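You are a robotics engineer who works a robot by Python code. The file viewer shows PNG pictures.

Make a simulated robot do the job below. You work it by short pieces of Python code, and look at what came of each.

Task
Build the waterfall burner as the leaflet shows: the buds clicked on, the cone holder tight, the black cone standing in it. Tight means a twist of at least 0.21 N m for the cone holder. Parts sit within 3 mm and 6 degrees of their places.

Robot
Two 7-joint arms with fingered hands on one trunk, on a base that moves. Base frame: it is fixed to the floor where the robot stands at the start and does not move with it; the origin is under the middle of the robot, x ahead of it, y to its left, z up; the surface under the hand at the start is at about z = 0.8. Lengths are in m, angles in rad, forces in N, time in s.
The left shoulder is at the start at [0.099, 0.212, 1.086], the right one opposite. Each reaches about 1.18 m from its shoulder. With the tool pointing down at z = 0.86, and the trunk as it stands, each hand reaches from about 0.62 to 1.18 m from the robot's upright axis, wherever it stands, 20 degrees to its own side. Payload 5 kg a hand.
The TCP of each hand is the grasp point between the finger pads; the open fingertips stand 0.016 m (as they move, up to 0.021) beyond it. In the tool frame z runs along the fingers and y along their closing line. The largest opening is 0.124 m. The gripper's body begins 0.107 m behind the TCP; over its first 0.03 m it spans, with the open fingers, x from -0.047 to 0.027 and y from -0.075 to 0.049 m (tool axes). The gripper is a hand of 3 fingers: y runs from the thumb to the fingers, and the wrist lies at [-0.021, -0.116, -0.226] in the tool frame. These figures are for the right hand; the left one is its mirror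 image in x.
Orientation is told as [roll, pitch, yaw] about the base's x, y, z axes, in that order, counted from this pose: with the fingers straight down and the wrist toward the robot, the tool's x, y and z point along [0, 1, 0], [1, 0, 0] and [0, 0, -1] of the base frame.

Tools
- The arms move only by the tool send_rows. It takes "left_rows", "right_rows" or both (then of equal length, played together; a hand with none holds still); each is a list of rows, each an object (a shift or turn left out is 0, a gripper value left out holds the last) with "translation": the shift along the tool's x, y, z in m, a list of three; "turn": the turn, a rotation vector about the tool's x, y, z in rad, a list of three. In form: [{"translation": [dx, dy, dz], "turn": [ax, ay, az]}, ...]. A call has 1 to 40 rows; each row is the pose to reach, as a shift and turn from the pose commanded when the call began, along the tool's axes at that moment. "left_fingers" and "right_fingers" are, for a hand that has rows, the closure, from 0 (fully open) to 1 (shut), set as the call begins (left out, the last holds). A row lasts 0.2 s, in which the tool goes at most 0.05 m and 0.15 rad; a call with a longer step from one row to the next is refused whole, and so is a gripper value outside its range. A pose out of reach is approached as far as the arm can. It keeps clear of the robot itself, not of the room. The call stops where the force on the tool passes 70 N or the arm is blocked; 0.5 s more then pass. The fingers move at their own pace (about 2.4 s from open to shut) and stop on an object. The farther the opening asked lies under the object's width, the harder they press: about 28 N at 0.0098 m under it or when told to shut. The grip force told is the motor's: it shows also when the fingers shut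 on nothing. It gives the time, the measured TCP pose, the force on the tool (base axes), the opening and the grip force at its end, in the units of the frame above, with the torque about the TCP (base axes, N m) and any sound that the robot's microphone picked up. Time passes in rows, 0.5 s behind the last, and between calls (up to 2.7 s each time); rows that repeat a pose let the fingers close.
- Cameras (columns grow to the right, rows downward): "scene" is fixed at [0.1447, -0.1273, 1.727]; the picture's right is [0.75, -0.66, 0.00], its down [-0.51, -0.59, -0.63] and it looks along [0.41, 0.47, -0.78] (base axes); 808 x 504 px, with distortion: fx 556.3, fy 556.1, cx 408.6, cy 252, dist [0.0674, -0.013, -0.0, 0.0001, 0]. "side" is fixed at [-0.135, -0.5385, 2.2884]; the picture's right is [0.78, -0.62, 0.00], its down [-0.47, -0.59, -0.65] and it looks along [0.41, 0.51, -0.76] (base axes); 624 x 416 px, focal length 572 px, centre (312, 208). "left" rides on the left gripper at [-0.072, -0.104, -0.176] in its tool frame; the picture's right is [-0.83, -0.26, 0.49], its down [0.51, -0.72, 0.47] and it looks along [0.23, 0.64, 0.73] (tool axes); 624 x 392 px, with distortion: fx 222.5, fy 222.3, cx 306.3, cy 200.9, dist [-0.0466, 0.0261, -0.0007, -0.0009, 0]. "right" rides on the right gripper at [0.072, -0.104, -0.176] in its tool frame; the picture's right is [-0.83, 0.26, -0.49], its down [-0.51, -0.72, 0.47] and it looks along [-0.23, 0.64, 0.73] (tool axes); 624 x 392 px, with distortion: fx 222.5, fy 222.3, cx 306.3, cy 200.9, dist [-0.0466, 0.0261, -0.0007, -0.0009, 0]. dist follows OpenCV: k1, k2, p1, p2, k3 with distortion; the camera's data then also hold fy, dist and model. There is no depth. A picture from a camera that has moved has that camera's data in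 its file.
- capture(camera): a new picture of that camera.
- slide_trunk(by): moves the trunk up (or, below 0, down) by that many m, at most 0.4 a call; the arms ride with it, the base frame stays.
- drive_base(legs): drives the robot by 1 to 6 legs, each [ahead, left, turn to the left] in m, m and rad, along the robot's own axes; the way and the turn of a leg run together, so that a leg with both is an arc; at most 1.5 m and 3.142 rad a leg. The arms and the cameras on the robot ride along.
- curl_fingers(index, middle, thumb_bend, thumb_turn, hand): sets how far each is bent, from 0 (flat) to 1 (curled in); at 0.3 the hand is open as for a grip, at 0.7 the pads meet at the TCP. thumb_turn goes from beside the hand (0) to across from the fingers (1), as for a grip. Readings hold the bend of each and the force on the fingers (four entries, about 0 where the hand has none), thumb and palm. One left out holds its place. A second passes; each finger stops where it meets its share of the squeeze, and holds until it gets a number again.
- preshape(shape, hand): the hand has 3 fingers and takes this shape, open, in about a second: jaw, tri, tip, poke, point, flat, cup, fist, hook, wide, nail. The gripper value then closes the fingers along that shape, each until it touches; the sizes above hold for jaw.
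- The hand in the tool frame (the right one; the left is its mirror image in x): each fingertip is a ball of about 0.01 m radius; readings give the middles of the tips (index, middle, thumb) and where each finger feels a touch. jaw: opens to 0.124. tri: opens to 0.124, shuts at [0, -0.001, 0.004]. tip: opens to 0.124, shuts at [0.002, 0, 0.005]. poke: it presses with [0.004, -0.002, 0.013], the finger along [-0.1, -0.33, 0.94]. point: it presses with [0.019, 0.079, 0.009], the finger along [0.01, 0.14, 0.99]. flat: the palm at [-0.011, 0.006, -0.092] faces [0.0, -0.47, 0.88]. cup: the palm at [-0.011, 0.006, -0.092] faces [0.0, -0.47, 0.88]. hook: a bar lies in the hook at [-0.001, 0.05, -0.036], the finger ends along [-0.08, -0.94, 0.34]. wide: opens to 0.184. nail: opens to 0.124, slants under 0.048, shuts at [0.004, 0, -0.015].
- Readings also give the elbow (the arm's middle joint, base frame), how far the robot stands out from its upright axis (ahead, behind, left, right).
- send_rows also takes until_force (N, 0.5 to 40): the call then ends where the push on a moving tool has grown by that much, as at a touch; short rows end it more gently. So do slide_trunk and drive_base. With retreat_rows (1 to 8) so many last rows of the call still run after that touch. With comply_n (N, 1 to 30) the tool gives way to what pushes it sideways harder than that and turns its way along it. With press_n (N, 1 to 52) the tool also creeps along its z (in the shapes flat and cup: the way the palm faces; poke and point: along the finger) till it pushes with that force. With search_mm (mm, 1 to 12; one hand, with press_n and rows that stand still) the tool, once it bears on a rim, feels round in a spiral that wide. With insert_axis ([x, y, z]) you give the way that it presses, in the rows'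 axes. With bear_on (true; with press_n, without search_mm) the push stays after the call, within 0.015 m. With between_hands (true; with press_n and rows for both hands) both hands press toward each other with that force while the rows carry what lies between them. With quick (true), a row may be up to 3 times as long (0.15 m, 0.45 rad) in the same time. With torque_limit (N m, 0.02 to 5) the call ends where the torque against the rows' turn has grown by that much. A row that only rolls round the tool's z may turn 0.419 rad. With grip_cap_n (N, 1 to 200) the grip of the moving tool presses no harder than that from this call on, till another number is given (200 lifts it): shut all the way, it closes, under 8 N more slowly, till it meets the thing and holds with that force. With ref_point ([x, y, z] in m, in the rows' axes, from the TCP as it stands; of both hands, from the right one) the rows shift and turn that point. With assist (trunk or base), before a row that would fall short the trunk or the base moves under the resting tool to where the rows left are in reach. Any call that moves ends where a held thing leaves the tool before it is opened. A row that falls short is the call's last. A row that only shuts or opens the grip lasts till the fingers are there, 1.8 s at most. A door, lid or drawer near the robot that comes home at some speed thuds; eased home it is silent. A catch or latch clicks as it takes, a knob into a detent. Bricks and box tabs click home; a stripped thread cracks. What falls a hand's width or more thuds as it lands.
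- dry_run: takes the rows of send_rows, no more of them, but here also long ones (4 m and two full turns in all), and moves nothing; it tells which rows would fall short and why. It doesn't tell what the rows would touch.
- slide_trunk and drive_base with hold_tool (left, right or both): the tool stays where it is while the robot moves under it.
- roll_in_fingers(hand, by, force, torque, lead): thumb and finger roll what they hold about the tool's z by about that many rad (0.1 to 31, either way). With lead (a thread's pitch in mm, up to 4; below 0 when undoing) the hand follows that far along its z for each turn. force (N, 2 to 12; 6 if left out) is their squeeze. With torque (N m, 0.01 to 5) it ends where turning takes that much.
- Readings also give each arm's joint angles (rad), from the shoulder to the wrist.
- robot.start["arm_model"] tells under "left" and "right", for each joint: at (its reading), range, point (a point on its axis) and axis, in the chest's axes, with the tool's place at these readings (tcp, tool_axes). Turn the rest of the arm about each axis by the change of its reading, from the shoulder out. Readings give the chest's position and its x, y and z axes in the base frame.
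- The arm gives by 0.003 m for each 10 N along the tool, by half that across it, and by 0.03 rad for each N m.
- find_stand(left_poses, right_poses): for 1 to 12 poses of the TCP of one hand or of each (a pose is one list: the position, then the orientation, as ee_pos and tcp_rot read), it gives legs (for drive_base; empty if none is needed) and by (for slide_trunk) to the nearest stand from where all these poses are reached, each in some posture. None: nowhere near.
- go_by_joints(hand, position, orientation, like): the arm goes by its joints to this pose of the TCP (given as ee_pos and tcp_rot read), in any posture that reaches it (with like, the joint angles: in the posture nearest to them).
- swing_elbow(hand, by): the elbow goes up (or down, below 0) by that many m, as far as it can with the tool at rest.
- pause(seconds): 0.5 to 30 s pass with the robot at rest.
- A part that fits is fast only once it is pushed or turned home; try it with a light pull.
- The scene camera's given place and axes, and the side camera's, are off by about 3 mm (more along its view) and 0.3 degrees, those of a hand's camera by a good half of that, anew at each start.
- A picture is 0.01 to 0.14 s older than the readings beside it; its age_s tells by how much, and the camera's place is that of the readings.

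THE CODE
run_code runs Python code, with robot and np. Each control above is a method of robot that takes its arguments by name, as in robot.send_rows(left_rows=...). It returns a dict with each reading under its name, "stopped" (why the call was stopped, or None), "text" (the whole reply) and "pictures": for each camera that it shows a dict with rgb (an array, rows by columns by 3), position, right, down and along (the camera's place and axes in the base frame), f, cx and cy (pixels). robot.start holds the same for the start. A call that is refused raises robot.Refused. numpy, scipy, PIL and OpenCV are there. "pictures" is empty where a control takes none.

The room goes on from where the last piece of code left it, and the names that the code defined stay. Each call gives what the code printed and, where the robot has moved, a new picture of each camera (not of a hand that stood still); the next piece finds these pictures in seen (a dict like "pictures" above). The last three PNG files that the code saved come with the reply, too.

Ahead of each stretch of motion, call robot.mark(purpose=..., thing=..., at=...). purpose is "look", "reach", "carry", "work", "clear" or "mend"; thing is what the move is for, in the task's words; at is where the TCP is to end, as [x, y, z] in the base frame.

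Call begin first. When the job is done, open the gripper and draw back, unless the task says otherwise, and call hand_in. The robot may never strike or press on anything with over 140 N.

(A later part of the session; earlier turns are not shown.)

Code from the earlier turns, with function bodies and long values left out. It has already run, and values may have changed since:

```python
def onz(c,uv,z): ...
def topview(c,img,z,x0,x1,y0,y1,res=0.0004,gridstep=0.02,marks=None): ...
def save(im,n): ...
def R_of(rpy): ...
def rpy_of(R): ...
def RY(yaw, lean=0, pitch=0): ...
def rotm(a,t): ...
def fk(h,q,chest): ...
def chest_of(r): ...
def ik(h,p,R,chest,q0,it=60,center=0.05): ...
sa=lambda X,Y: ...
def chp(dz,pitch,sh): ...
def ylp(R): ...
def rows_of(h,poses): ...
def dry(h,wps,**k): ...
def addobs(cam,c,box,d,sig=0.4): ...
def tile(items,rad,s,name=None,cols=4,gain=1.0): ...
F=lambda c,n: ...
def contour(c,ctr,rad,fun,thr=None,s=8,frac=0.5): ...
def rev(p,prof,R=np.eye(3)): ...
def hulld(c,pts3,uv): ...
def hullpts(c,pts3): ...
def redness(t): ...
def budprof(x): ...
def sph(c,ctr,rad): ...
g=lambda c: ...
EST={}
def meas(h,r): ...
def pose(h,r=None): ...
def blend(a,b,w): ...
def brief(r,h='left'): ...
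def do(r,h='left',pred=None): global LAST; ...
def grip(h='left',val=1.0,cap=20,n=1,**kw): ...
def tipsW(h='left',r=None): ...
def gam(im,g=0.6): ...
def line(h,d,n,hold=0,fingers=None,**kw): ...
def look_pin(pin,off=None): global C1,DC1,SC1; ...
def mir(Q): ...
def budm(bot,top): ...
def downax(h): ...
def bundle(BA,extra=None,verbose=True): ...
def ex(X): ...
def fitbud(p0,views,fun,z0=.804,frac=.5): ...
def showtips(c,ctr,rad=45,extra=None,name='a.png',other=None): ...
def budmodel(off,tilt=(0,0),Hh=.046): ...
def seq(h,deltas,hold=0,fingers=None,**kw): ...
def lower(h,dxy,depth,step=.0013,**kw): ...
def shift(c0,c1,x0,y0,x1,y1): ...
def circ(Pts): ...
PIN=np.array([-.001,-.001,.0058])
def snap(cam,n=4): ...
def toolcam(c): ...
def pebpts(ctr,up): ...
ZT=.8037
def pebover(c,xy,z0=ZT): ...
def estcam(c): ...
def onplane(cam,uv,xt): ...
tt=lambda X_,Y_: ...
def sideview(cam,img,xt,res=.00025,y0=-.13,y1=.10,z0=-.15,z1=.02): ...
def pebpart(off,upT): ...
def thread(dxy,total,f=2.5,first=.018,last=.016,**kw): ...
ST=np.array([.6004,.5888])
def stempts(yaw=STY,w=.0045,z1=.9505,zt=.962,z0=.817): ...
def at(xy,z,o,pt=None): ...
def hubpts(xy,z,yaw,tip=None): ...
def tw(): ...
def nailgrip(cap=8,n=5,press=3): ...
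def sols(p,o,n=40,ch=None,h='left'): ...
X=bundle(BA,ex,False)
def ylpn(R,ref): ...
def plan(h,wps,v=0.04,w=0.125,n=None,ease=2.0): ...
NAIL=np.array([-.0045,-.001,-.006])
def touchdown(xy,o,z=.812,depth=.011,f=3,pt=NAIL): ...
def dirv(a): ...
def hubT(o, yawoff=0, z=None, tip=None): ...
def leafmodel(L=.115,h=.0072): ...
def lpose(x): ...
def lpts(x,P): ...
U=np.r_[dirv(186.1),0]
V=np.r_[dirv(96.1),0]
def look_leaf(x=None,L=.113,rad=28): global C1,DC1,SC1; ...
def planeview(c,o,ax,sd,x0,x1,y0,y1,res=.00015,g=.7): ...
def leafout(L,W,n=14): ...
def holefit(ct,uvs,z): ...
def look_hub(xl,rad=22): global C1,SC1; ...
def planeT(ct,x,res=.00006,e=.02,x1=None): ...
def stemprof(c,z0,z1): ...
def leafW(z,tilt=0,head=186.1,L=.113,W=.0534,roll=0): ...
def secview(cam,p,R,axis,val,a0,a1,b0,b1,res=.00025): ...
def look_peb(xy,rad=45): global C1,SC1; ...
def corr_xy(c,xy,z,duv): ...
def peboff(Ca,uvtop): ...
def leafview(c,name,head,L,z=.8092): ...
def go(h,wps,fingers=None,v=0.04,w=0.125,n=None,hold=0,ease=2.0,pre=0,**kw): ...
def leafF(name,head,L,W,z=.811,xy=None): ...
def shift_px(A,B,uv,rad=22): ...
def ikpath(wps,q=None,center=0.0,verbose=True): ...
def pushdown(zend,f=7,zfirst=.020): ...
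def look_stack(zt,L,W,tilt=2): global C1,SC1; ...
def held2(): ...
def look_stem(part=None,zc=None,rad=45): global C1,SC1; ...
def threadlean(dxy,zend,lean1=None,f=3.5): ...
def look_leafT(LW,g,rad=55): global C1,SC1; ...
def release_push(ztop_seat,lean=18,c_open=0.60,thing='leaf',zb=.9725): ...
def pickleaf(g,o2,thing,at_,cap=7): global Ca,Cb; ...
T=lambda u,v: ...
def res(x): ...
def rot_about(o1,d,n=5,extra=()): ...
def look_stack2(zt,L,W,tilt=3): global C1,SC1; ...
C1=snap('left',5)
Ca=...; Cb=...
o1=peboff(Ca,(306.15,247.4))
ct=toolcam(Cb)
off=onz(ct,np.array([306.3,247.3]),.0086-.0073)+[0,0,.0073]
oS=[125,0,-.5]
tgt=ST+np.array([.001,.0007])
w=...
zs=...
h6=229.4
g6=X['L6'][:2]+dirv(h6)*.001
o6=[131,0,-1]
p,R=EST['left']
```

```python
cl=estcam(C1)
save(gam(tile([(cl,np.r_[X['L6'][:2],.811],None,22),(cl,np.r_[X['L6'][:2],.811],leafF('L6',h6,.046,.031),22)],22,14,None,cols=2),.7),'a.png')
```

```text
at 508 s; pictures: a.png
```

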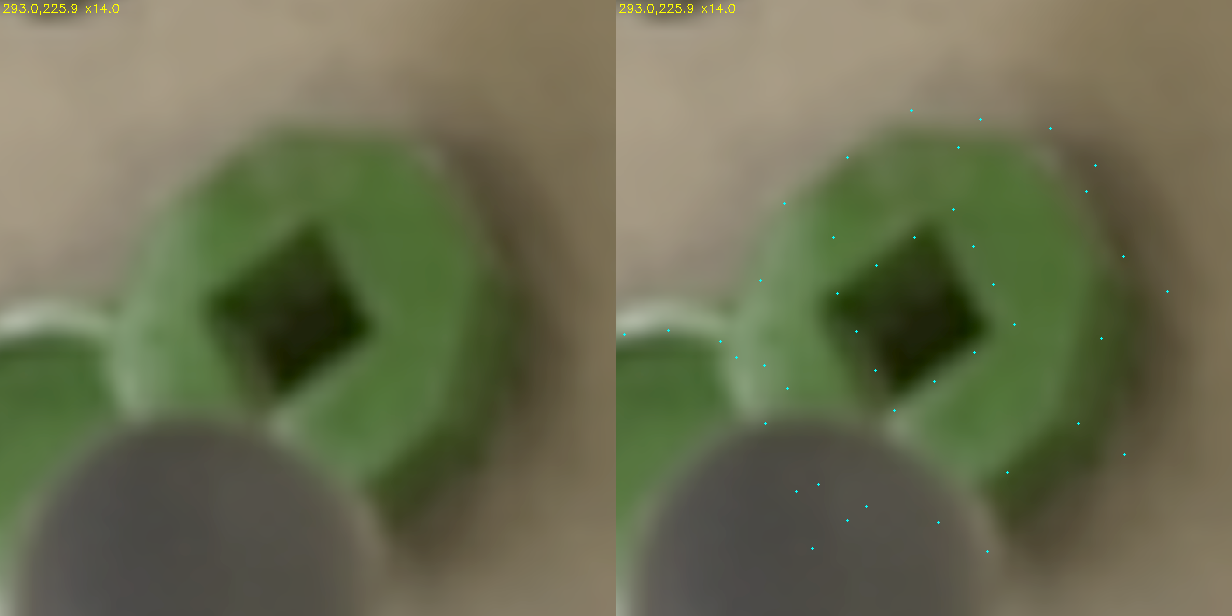

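```python
uv=np.array([[202,301],[316,214],[376,329],[260,415]])/14+[293.0,225.9]
hc,a=holefit(cl,uv,.811); h6=(a%90)+180; print(h6)
o6=[132.5,0,-1]; g6=hc[:2]-dirv(h6)*.0003
pickleaf(g6,o6,'leaf 6',[.6004,.5888,.947],cap=8)
SC1=snap('scene',8); p,R=EST['left']; c_=np.array([-.004,0,-.009])
save(gam(tile([(toolcam(Ca),c_,None,26),(toolcam(Cb),c_,None,26),(F(SC1,'scene'),p+R@c_+np.r_[dirv(h6),0]*.010,None,30)],26,10,None,cols=3),.7),'a.png')
```

```text
hole [0.6943 0.32   0.811 ] yaw -39.7 side [0.0102 0.0104 0.0101 0.0102]
230.2981957746693
t 510.2 stopped: stopped in row 9 (left hand): the force on the tool changed by as much as was asked; the commanded pose now lies on the row's line, as far along as the tool got | left [0.691  0.3187 0.7983] [132.41  -0.17  -1.15] F [-0.8, 0.0, 0.8] T [0.01, -0.03, 0.01] w 0.0331 g 0.0
   tips [[-0.004, 0.0258, -0.0148], [0.0127, -0.0033, -0.0571], [-0.0027, -0.0275, -0.0171]] ff [1.8, 0.0, 0.0, 0.1, 0.1, 0.1] bend [0.71, 0.93, 0.5, 1.0] q [1.667, 0.548, -2.032, 1.241, -1.602, 1.669, -0.099] elb [0.4508, 0.4343, 1.2552]
   >> left_touch: [[-0.0088, 0.0212, -0.0058], -, -]
   >> stopped in row 9 (left hand): the force on the tool changed by as much as was asked; the commanded pose now lies on the row's line, as far along as the tool got
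   touch world [[0.6833, 0.3402, 0.8045], None, None] tips z [0.8136 0.8148]
t 512.8 stopped: None | left [0.6906 0.3189 0.7982] [132.47   0.06  -0.97] F [1.3, 0.5, 5.2] T [0.0, 0.03, 0.0] w 0.0224 g 8.1
   tips [[-0.0056, 0.0201, -0.0154], [0.0126, -0.003, -0.0709], [-0.0028, -0.0236, -0.016]] ff [8.7, 0.1, 0.0, 0.0, 7.0, 0.0] bend [0.72, 1.0, 0.5, 1.0] q [1.665, 0.548, -2.032, 1.241, -1.602, 1.667, -0.098] elb [0.4508, 0.4343, 1.2552]
   >> left_mean force: [0.2, 0.5, 5.2]
   >> left_touch: [[-0.0059, 0.0127, -0.0105], -, [-0.0015, -0.0155, -0.0129]]
   touch world [[0.6865, 0.3321, 0.8089], None, [0.7023, 0.3083, 0.8108]] tips z [0.8139 0.8138]
t 514.4 stopped: None | left [0.6914 0.318  0.8147] [132.35  -0.06  -0.97] F [0.2, 0.1, 0.4] T [0.03, 0.02, -0.01] w 0.0208 g 7.3
   tips [[-0.0047, 0.0189, -0.0135], [0.0126, -0.003, -0.0709], [-0.0027, -0.0231, -0.0157]] ff [6.7, 0.0, 0.1, 0.0, 7.1, 0.1] bend [0.72, 1.0, 0.5, 1.0] q [1.686, 0.56, -2.026, 1.265, -1.597, 1.686, -0.093] elb [0.4484, 0.4371, 1.2656]
   >> left_touch: [[-0.0035, 0.0119, -0.0098], -, [-0.0006, -0.0165, -0.0076]]
   touch world [[0.6857, 0.3295, 0.825], None, [0.7027, 0.3066, 0.8223]] tips z [0.8288 0.8303]
at 514 s; pictures: scene, left, side, a.png
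```

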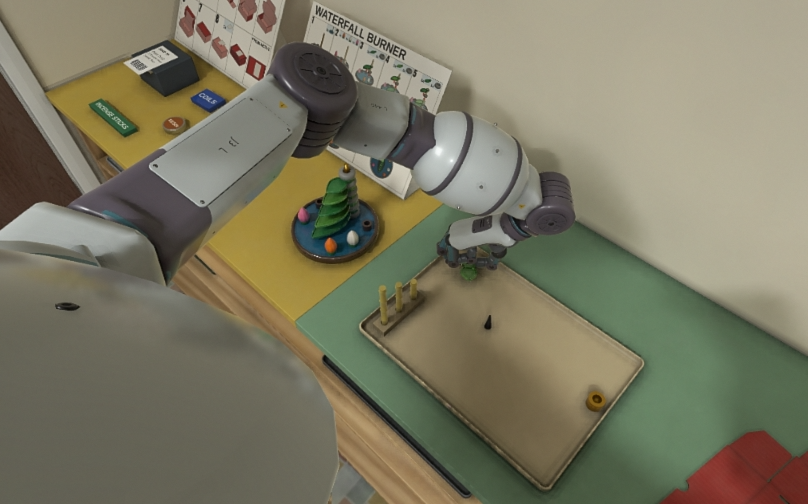

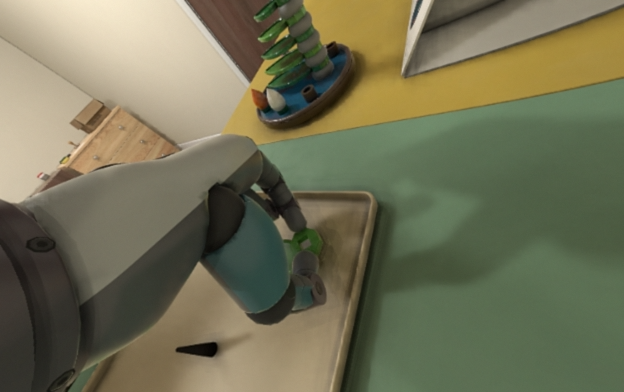

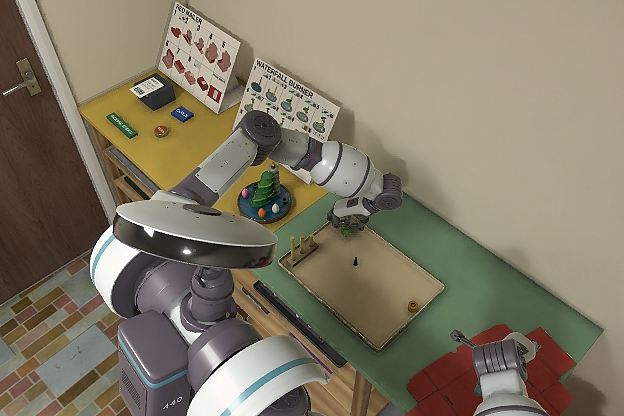

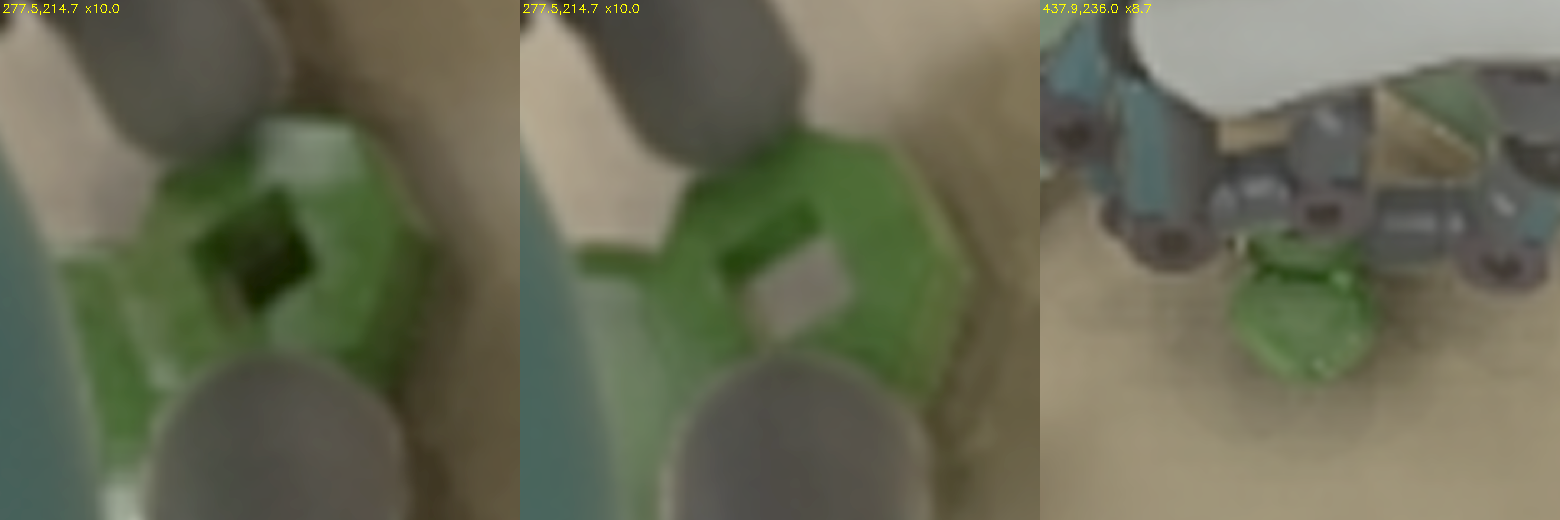

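```python
ct=toolcam(Cb); uv=(np.array([[713,263],[810,192],[852,288],[757,360]])-[520,0])/10+[277.5,214.7]
hc,ya=holefit(ct,uv,-.0085); xl=np.r_[hc,0,0,ya]
M=lpts(xl,np.vstack([leafmodel(.046),leafout(.046,.031)]))
p,R=EST['left']; cs=F(SC1,'scene')
save(gam(tile([(ct,hc+[0,0,.003],None,22),(ct,hc+[0,0,.003],M,22),(cs,p+R@(hc+[.015,0,0]),M@R.T+p,22)],22,12,None,cols=3),.6),'a.png')
```

```text
hole [-0.0036 -0.0012 -0.0085] yaw -7.6 side [0.0111 0.0114 0.0107 0.0113]
at 514 s; pictures: a.png
```

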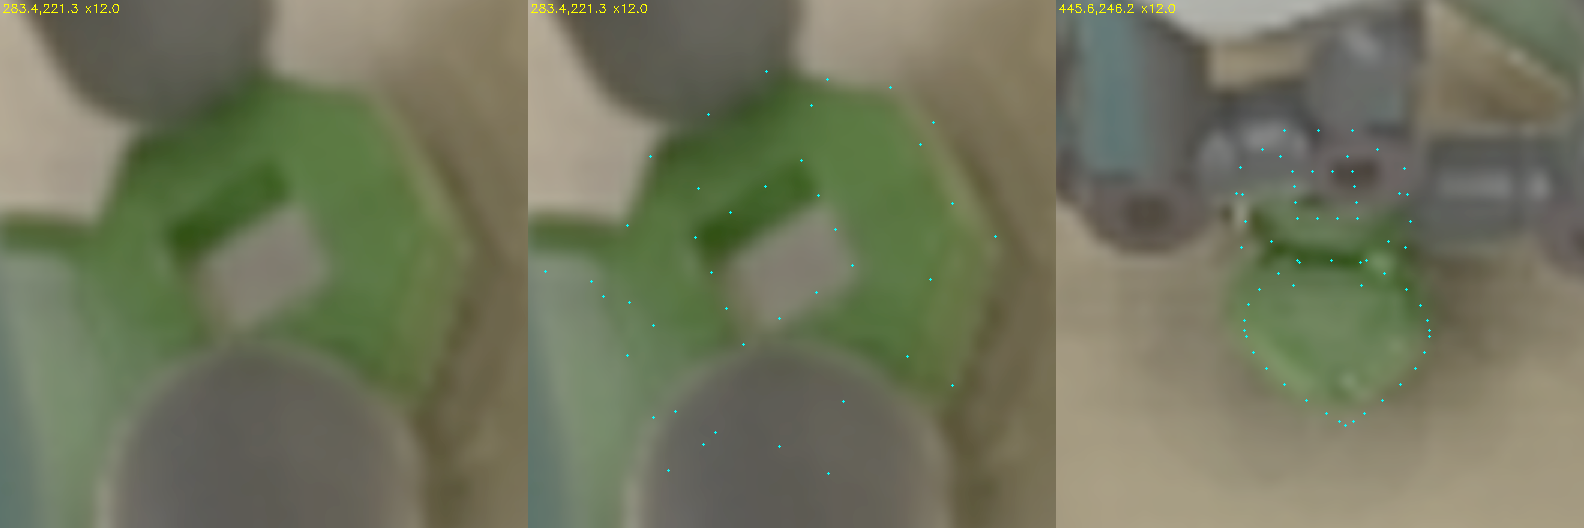

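```python
off=hc+[0,0,.0073]; oS=[96.1+ya,0,-1]; tgt=ST+V[:2]*.0010-U[:2]*.0004
p,R=EST['left']
w=[(p+[-.003,.008,.06],[131,0,-1]),(np.array([.655,.43,.97]),[112,0,-1]),(np.array([.604,.565,.986]),[92,0,-1]),(at(tgt,.9685,oS,off),oS)]
r=go('left',w,v=.024,w=.085,ease=3,hold=1); tw()
look_hub(xl)
```

```text
t 518.9 stopped: None | left [0.596  0.5916 0.9669] [88.69  0.17 -0.97] F [0.3, 0.3, -0.1] T [-0.05, 0.02, -0.02] w 0.0203 g 8.0
   tips [[-0.0047, 0.0189, -0.0135], [0.0126, -0.003, -0.0709], [-0.0027, -0.0231, -0.0157]] ff [7.0, 0.0, 0.0, 0.0, 7.6, 0.0] bend [0.72, 1.0, 0.5, 1.0] q [2.032, 1.265, -2.147, 1.836, -2.173, 1.562, -0.913] elb [0.2067, 0.6597, 1.356]
   >> left_touch: [[-0.0053, 0.0124, -0.0102], -, [-0.002, -0.0159, -0.0071]]
   touch world [[0.6021, 0.6035, 0.9775], None, [0.5981, 0.5753, 0.9739]] tips z [0.9809 0.9824]
hole bottom u,v,z 0.0001 0.0013 0.9683
at 519 s; pictures: scene, left, side, a.png
```

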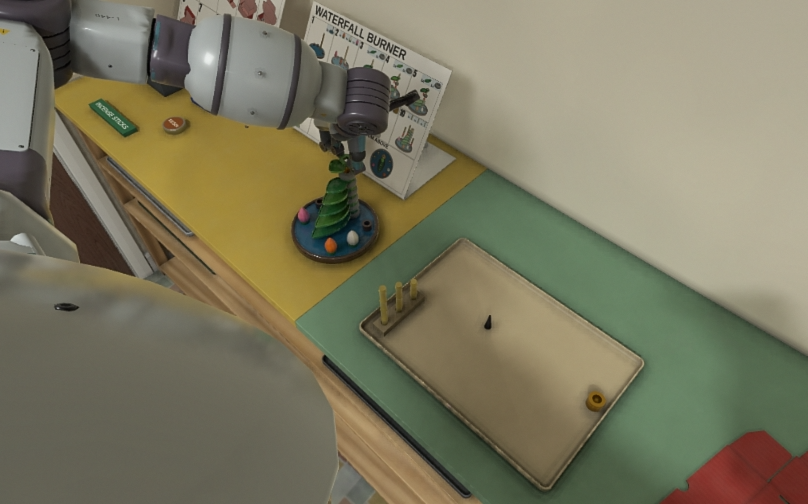

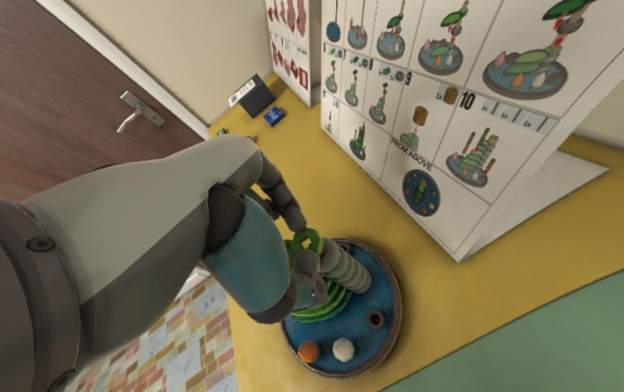

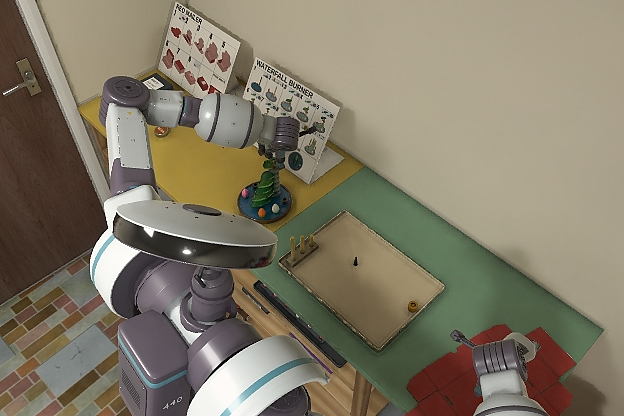

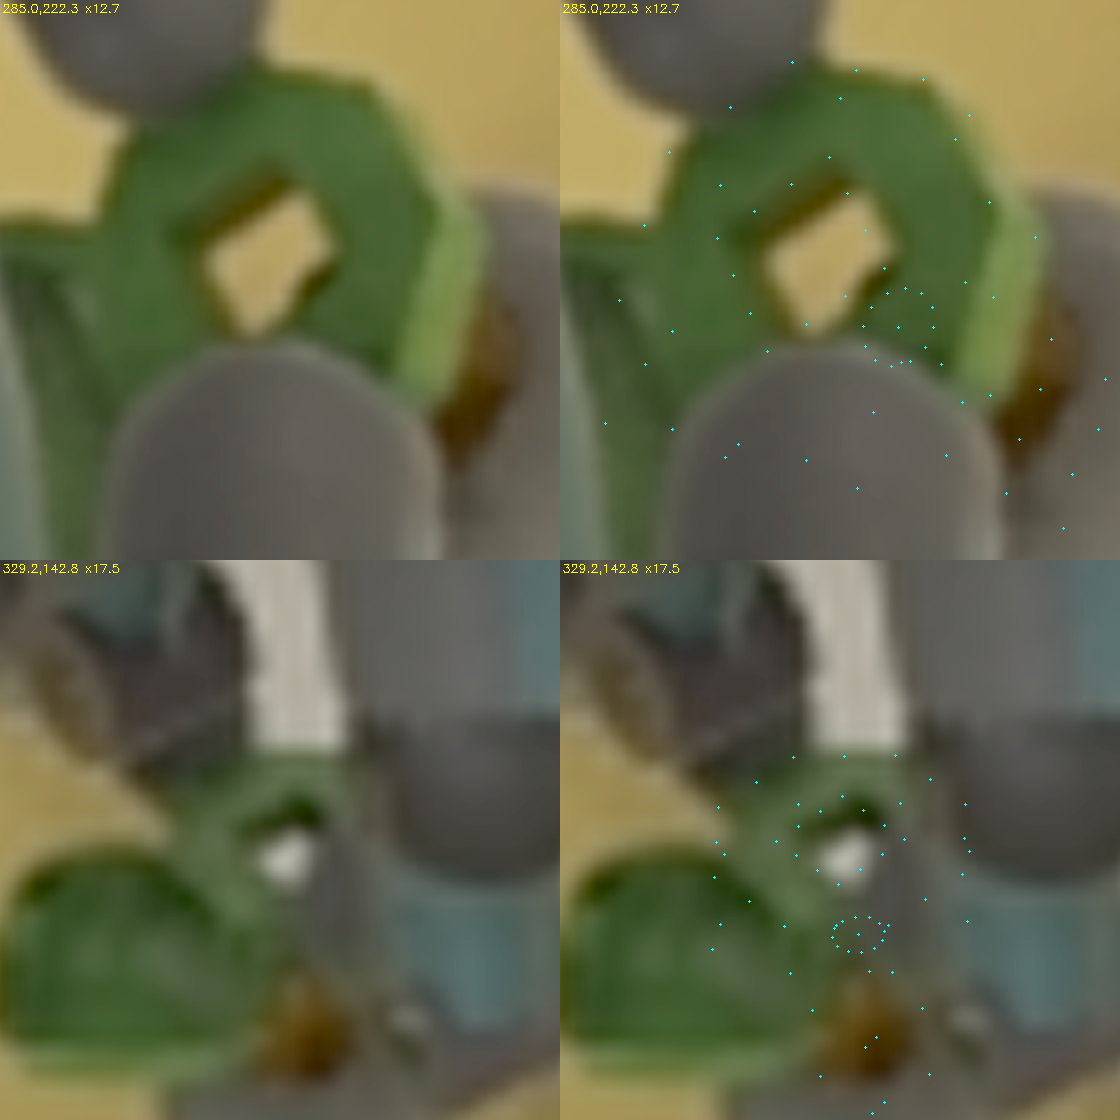

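```python
d=.0006*U+.0008*V
zs=np.r_[.0005,.0018,.003,.003+np.arange(1,7)*.0009,.0084+np.arange(1,5)*.0013]
r=seq('left',[d+[0,0,-z] for z in zs],hold=1,until_force=2.8); tw()
look_hub(xl)
```

```text
t 521.9 stopped: None | left [0.5947 0.5922 0.9524] [88.69  0.17 -0.97] F [0.9, 0.8, -1.2] T [0.02, -0.01, 0.01] w 0.0197 g 7.7
   tips [[-0.0048, 0.02, -0.0149], [0.0126, -0.003, -0.0709], [-0.0039, -0.022, -0.0153]] ff [6.2, 0.0, 0.1, 0.0, 6.8, 0.1] bend [0.72, 1.0, 0.5, 1.0] q [2.007, 1.258, -2.15, 1.826, -2.183, 1.543, -0.901] elb [0.2104, 0.659, 1.3569]
   >> left_touch: [[-0.006, 0.0129, -0.0115], -, [-0.0018, -0.0149, -0.006]]
   touch world [[0.6016, 0.6047, 0.9647], None, [0.5967, 0.5771, 0.9587]] tips z [0.9682 0.9679]
hole bottom u,v,z 0.0013 0.0022 0.9541
at 522 s; pictures: scene, left, side, a.png
```

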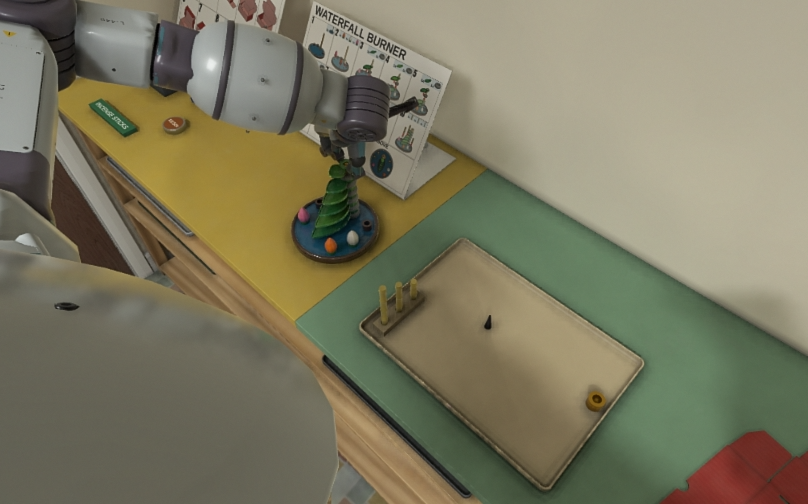

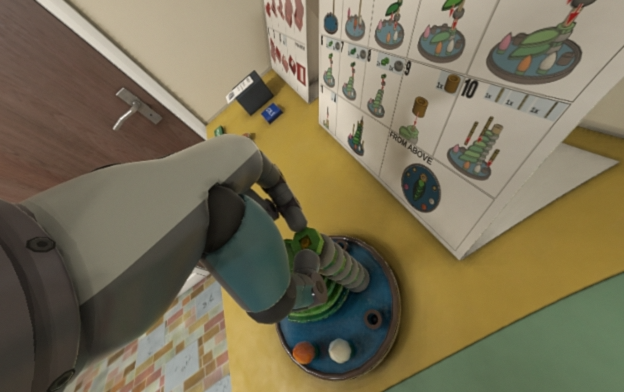

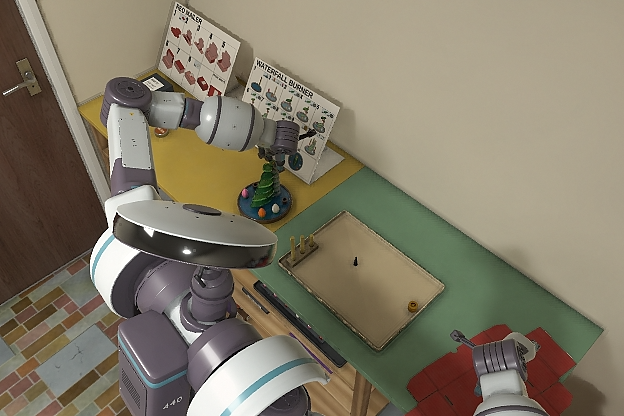

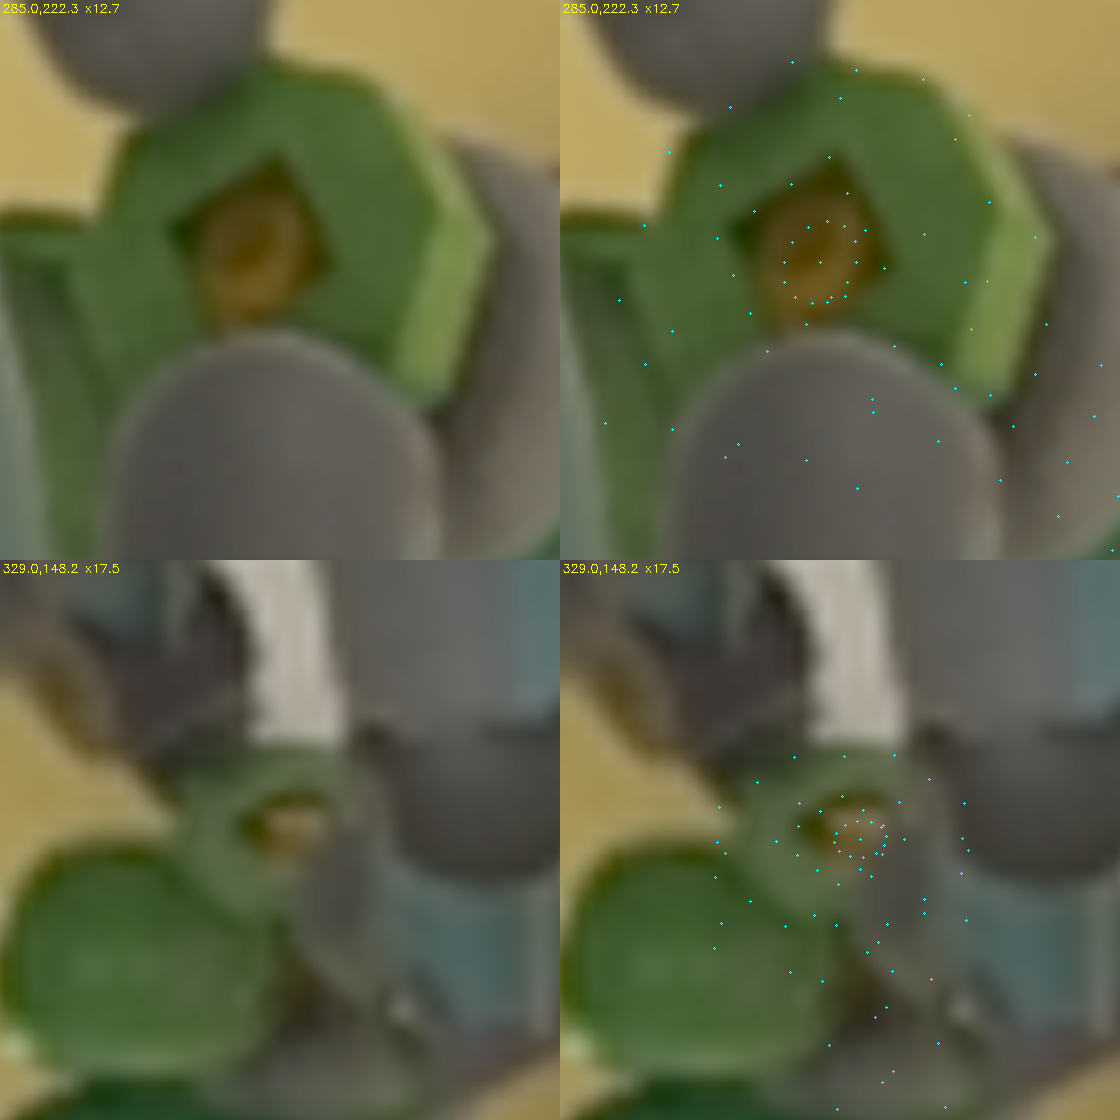

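```python
r=seq('left',[[0,0,-z] for z in np.arange(1,16)*.00086],until_force=4); tw()
look_hub(xl,rad=26)
```

```text
t 525.3 stopped: stopped in row 14 (left hand): the force on the tool changed by as much as was asked; the commanded pose now lies on the row's line, as far along as the tool got | left [0.5952 0.5904 0.9431] [88.69  0.17 -0.97] F [-0.4, 0.1, -0.4] T [-0.01, -0.01, -0.01] w 0.0204 g 7.7
   tips [[-0.0048, 0.02, -0.0149], [0.0126, -0.003, -0.0709], [-0.0041, -0.0228, -0.0172]] ff [6.7, 0.0, 0.1, 0.1, 7.0, 0.1] bend [0.72, 1.0, 0.5, 1.0] q [1.99, 1.253, -2.15, 1.82, -2.189, 1.531, -0.888] elb [0.2118, 0.6573, 1.3526]
   >> left_touch: [[-0.0057, 0.0142, -0.0115], -, [-0.0012, -0.0147, -0.0076]]
   >> stopped in row 14 (left hand): the force on the tool changed by as much as was asked; the commanded pose now lies on the row's line, as far along as the tool got
   touch world [[0.6012, 0.6043, 0.9549], None, [0.596, 0.5755, 0.9505]] tips z [0.9584 0.9599]
hole bottom u,v,z 0.0016 0.0004 0.9443
at 525 s; pictures: scene, left, side, a.png
```

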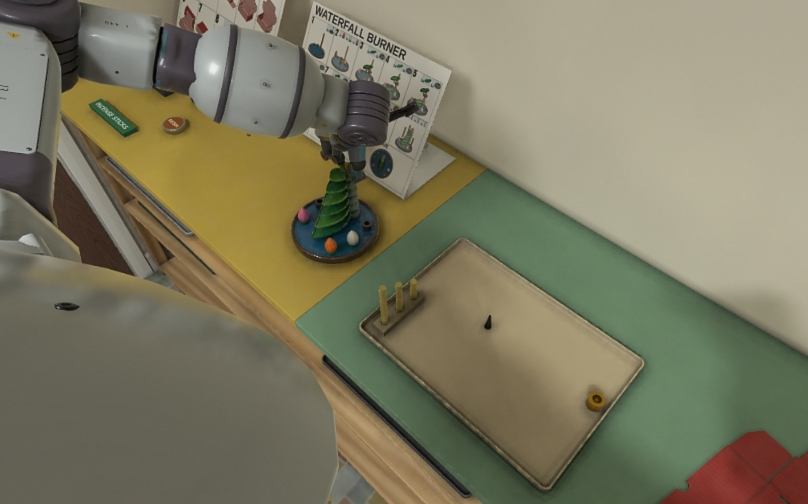

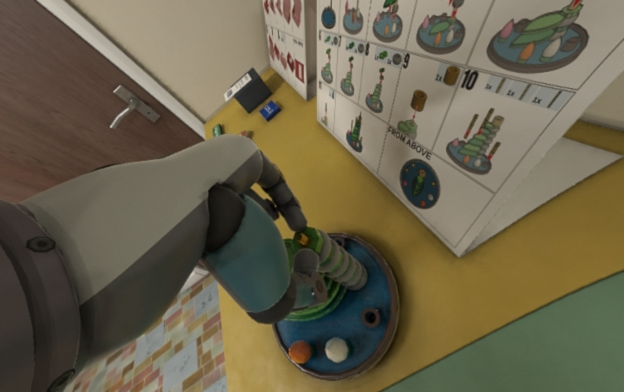

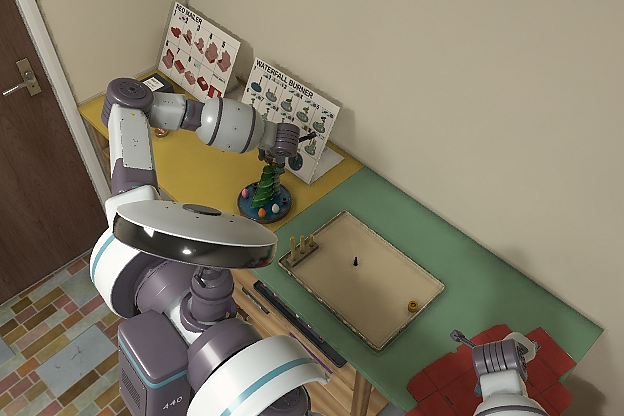

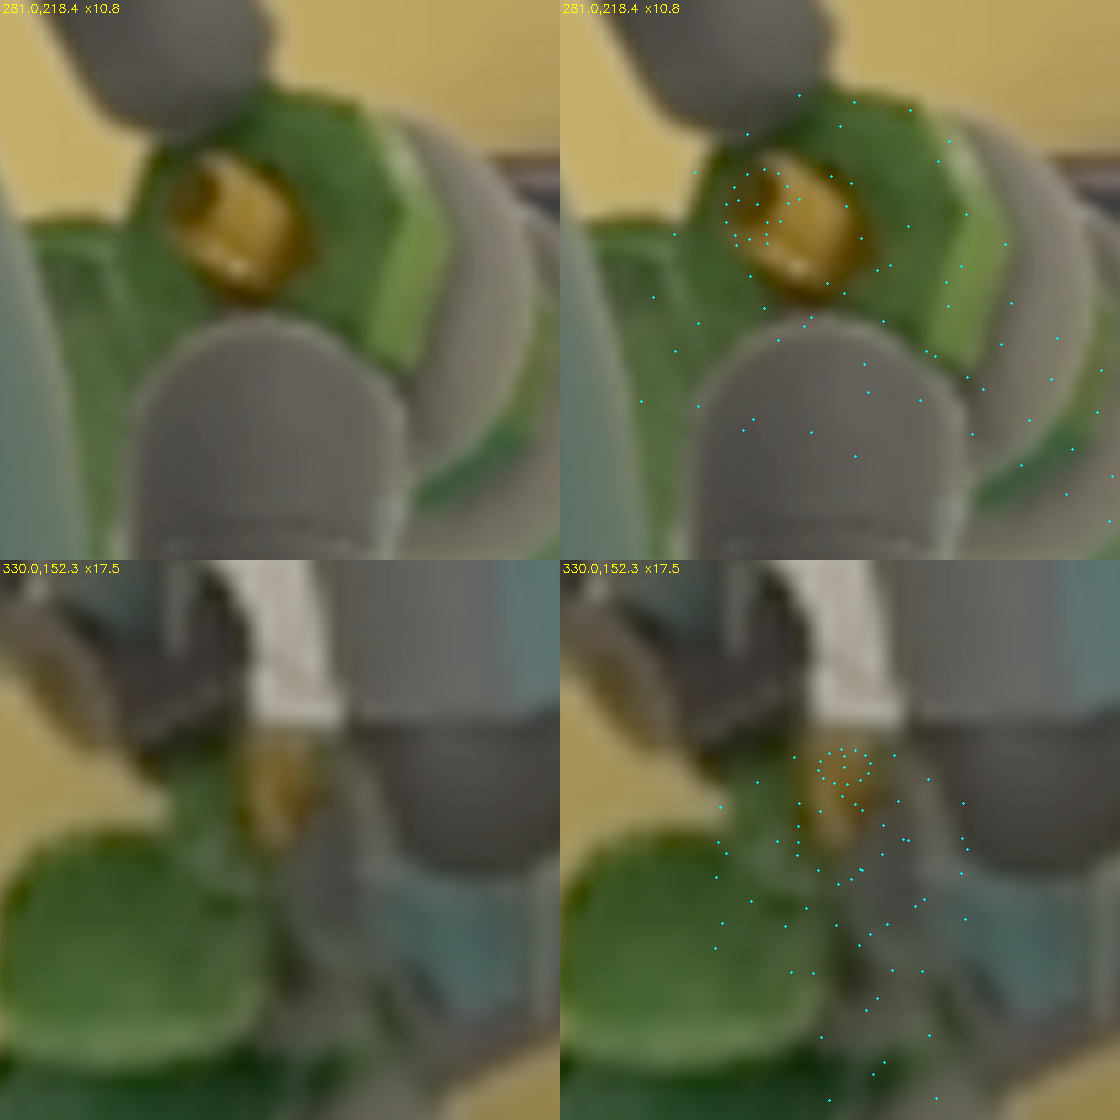

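```python
xyH=np.array([.6527,-.0303]); oH=[184,0,0]
p,R=EST['left']
robot.mark(purpose='clear',thing='leaf 6',at=[.598,.587,.982])
r=go('left',[(p+[0,0,.02],[88.7,0,-1]),(np.array([.597,.588,.982]),[90,0,-1])],fingers=0.68,v=.014,ease=1.5,pre=2)
Cs=snap('left',5); SCs=snap('scene',10)
robot.mark(purpose='reach',thing='cone holder',at=at(xyH,.8165,oH,PIN).round(4).tolist())
r=go('left',[(np.array([.607,.50,.99]),[112,0,0]),(np.array([.642,.14,.96]),[170,0,0]),(at(xyH,.915,oH,PIN),oH)],v=.042,w=.135,ease=2.5)
r=do(robot.preshape(shape='tip',hand='left'))
r=go('left',[(at(xyH,.846,oH,PIN),oH)],fingers=0.69,v=.009,hold=1)
print(tipsW())
def holdm(ctr,Rr=None,H=.0208,r_=.014):
    a={} if Rr is None else {'R':Rr}
    return np.vstack([rev(ctr,[(r_,H)],Rr)[::2] if Rr is not None else rev(ctr,[(r_,H)])[::2],rev(ctr,[(.0075,H)],Rr)[::3] if Rr is not None else rev(ctr,[(.0075,H)])[::3],rev(ctr,[(r_,0)],Rr)[::2] if Rr is not None else rev(ctr,[(r_,0)])[::2]])
C1=snap('left',5); SC1=snap('scene',6); cl=estcam(C1); ctr=np.r_[xyH,.815]
save(gam(tile([(cl,ctr,holdm(np.r_[xyH,ZT]),40),(F(SC1,'scene'),ctr,holdm(np.r_[xyH,ZT]),30)],40,8,None,cols=2),.7),'a.png')
ctr=np.r_[ST,.93]
save(gam(tile([(estcam(Cs),ctr,None,60),(F(SCs,'scene'),ctr+U*.02,leafW(.952,0,L=.046,W=.031),35)],60,5.5,None,cols=2),.7),'b.png')
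```

```text
t 528.0 stopped: None | left [0.5992 0.5897 0.9832] [89.79 -0.17 -0.86] F [0.3, -0.2, -0.4] T [0.0, 0.04, -0.02] w 0.0401 g 0.0
   tips [[-0.0042, 0.0309, -0.0149], [0.0132, -0.0041, -0.056], [-0.0022, -0.0315, -0.0161]] ff [0.0, 0.0, 0.0, 0.0, 0.0, 0.0] bend [0.68, 0.93, 0.5, 1.0] q [2.033, 1.267, -2.11, 1.836, -2.154, 1.606, -0.927] elb [0.2077, 0.6584, 1.3612]
t 532.2 stopped: None | left [ 0.6517 -0.0307  0.9189] [-175.73    0.11    0.11] F [-0.1, -0.1, 0.8] T [-0.02, 0.0, 0.02] w 0.0401 g 0.1
   tips [[-0.0042, 0.0309, -0.0149], [0.0132, -0.0041, -0.056], [-0.0022, -0.0315, -0.0161]] ff [0.1, 0.0, 0.0, 0.0, 0.1, 0.0] bend [0.68, 0.93, 0.5, 1.0] q [1.717, 0.223, -1.838, 1.189, -1.019, 1.609, 0.977] elb [0.503, 0.2809, 1.2812]
t 533.1 stopped: None | left [ 0.6518 -0.0309  0.9189] [-175.73    0.06    0.23] F [0.4, -1.2, 0.0] T [0.01, -0.01, 0.0] w 0.1177 g 0.1
   tips [[0.0, 0.0697, 0.0028], [0.0132, -0.0041, -0.056], [-0.0005, -0.0711, 0.0032]] ff [0.1, 0.0, 0.0, 0.1, 0.0, 0.0] bend [0.3, 0.93, 0.34, 0.97] q [1.717, 0.225, -1.836, 1.19, -1.021, 1.607, 0.977] elb [0.5019, 0.2825, 1.2812]
t 535.5 stopped: None | left [ 0.6513 -0.0328  0.8501] [-176.3     0.17    0.06] F [0.2, 0.6, -0.7] T [0.01, 0.01, 0.02] w 0.0395 g 0.1
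   tips [[-0.0009, 0.03, 0.0047], [0.0132, -0.0041, -0.056], [0.0007, -0.0304, 0.0027]] ff [0.0, 0.1, 0.0, 0.0, 0.0, 0.0] bend [0.57, 0.93, 0.57, 1.0] q [1.635, 0.185, -1.862, 1.098, -1.066, 1.574, 0.909] elb [0.4986, 0.2671, 1.241]
[[ 0.6215 -0.0332  0.8462]
 [ 0.6565 -0.0451  0.9069]
 [ 0.6819 -0.0307  0.8483]]
at 535 s; pictures: scene, left, side, a.png, b.png
```

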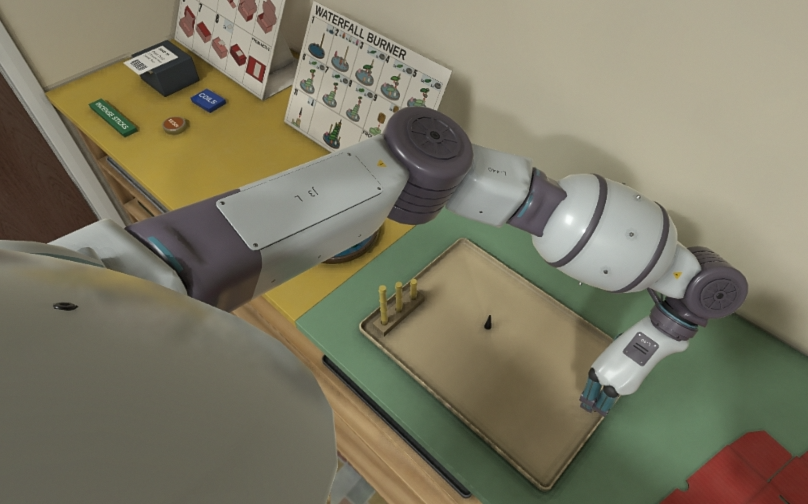

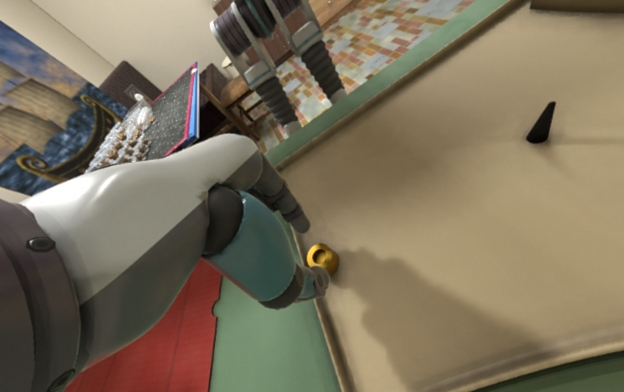

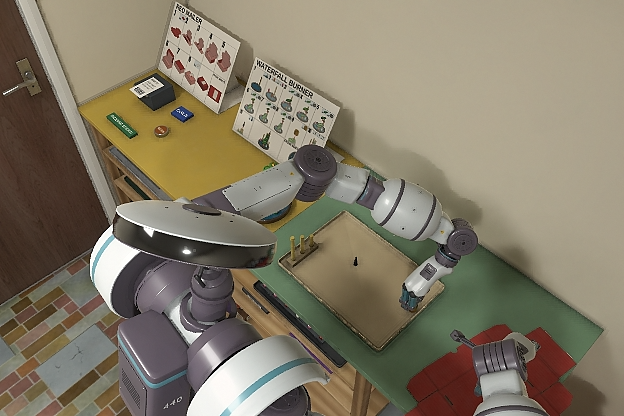

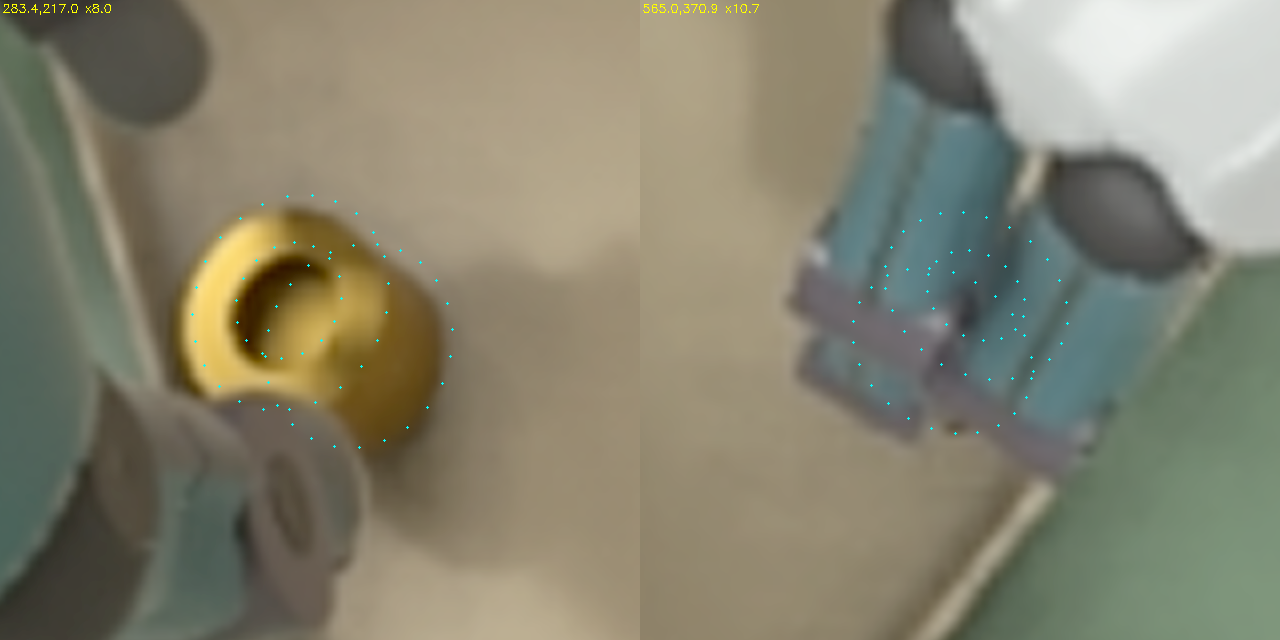

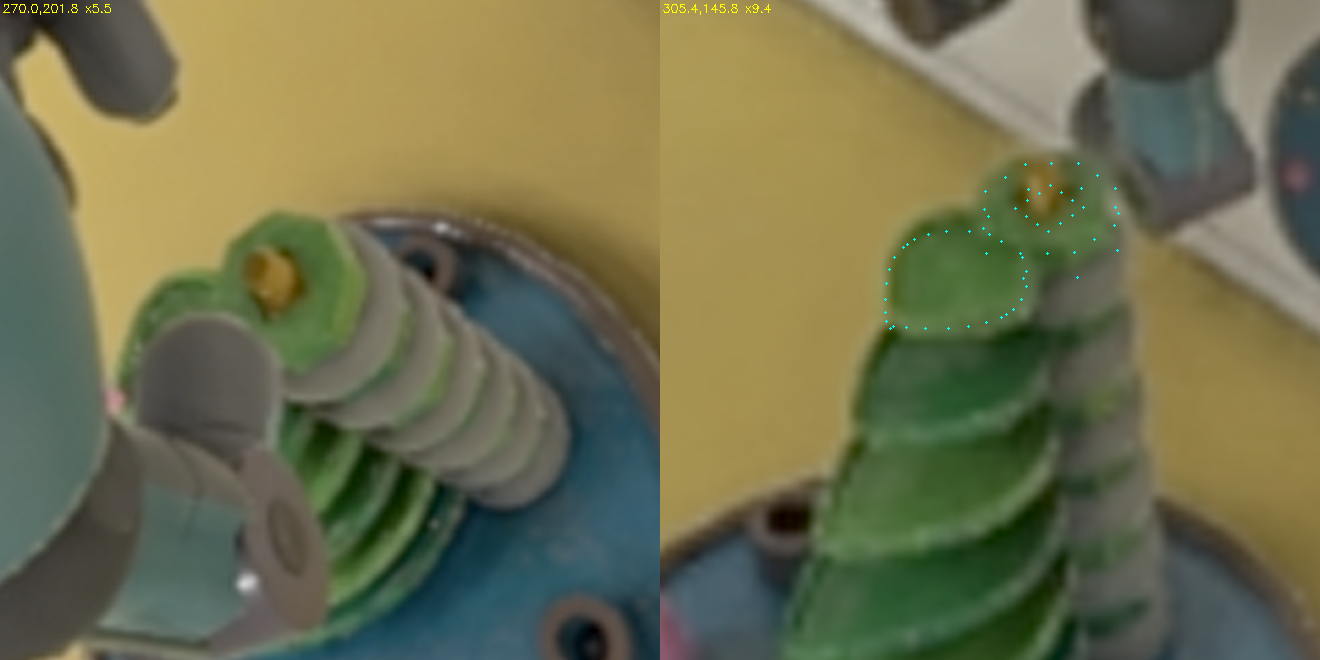

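```python
xy2=corr_xy(cl,xyH,.8245,(-1.1,1.5)); print(xy2)
PH=np.array([-.0005,-.0005,.0058])
r=go('left',[(at(xy2,.832,oH,PH),oH),(at(xy2,.8175,oH,PH),oH)],v=.005,ease=1.5,hold=1,until_force=3); tw()
p,R=EST['left']; print('PH',p+R@PH)
r=grip('left',1.0,cap=12,n=5); tw()
Ca=snap('left',5)
if held2():
    robot.mark(purpose='carry',thing='cone holder',at=[.6004,.5888,.978])
    r=seq('left',[[0,0,d_] for d_ in (.001,.003,.006,.010,.015,.021,.026)],hold=1); tw()
Cb=snap('left',6)
pa,Ra=Ca['est']; offb=Ra.T@(np.r_[xy2,ZT]-pa); print('bottom in tool',offb)
flip=np.diag([1,-1,-1.])
save(gam(tile([(toolcam(Ca),PH,holdm(offb,flip),30),(toolcam(Cb),PH,holdm(offb,flip),30)],30,10,None,cols=2),.7),'a.png')
```

```text
[ 0.6537 -0.0319]
t 537.4 stopped: None | left [ 0.6522 -0.0331  0.824 ] [-176.3     0.17    0.06] F [-0.6, 0.0, 0.0] T [-0.01, -0.01, 0.03] w 0.0395 g 0.1
   tips [[-0.0009, 0.03, 0.0047], [0.0132, -0.0041, -0.056], [0.0007, -0.0304, 0.0027]] ff [0.0, 0.0, 0.0, 0.0, 0.0, 0.0] bend [0.57, 0.93, 0.57, 1.0] q [1.6, 0.162, -1.871, 1.044, -1.082, 1.562, 0.876] elb [0.4944, 0.2576, 1.2236]
   touch world [] tips z [0.8189 0.821 ]
PH [ 0.6532 -0.0322  0.8179]
t 539.5 stopped: None | left [ 0.6531 -0.031   0.8241] [-176.3     0.17    0.17] F [0.0, 0.6, 1.1] T [0.0, -0.03, 0.02] w 0.0233 g 12.2
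   tips [[-0.0027, 0.02, 0.0054], [0.0136, -0.0035, -0.0695], [-0.0005, -0.0224, 0.0024]] ff [9.9, 0.1, 0.0, 0.0, 10.7, 0.0] bend [0.62, 1.0, 0.62, 1.0] q [1.6, 0.164, -1.871, 1.045, -1.082, 1.562, 0.878] elb [0.4944, 0.2576, 1.2236]
   >> left_mean force: [0.01, 0.2, 0.33]
   >> left_touch: [[-0.0019, 0.0134, 0.0047], -, [-0.0003, -0.0136, 0.0053]]
   touch world [[0.6394, -0.0309, 0.8192], None, [0.6665, -0.0307, 0.8186]] tips z [0.8184 0.8215]
t 541.3 stopped: None | left [ 0.6533 -0.0327  0.8507] [-176.3     0.17    0.17] F [-0.6, -0.6, -0.1] T [0.01, -0.04, 0.0] w 0.0227 g 12.3
   tips [[-0.0027, 0.02, 0.0054], [0.0124, -0.0031, -0.0715], [-0.0005, -0.0224, 0.0024]] ff [9.9, 0.0, 0.1, 0.0, 9.6, 0.0] bend [0.62, 1.0, 0.63, 1.0] q [1.632, 0.182, -1.857, 1.089, -1.072, 1.578, 0.906] elb [0.5014, 0.2638, 1.2371]
   >> left_touch: [[-0.001, 0.0127, 0.004], -, [0.0002, -0.0138, 0.0057]]
   touch world [[0.6404, -0.0321, 0.8463], None, [0.6669, -0.0316, 0.8446]] tips z [0.8448 0.8479]
bottom in tool [ 0.0001 -0.0008  0.0202]
at 541 s; pictures: scene, left, side, a.png
```

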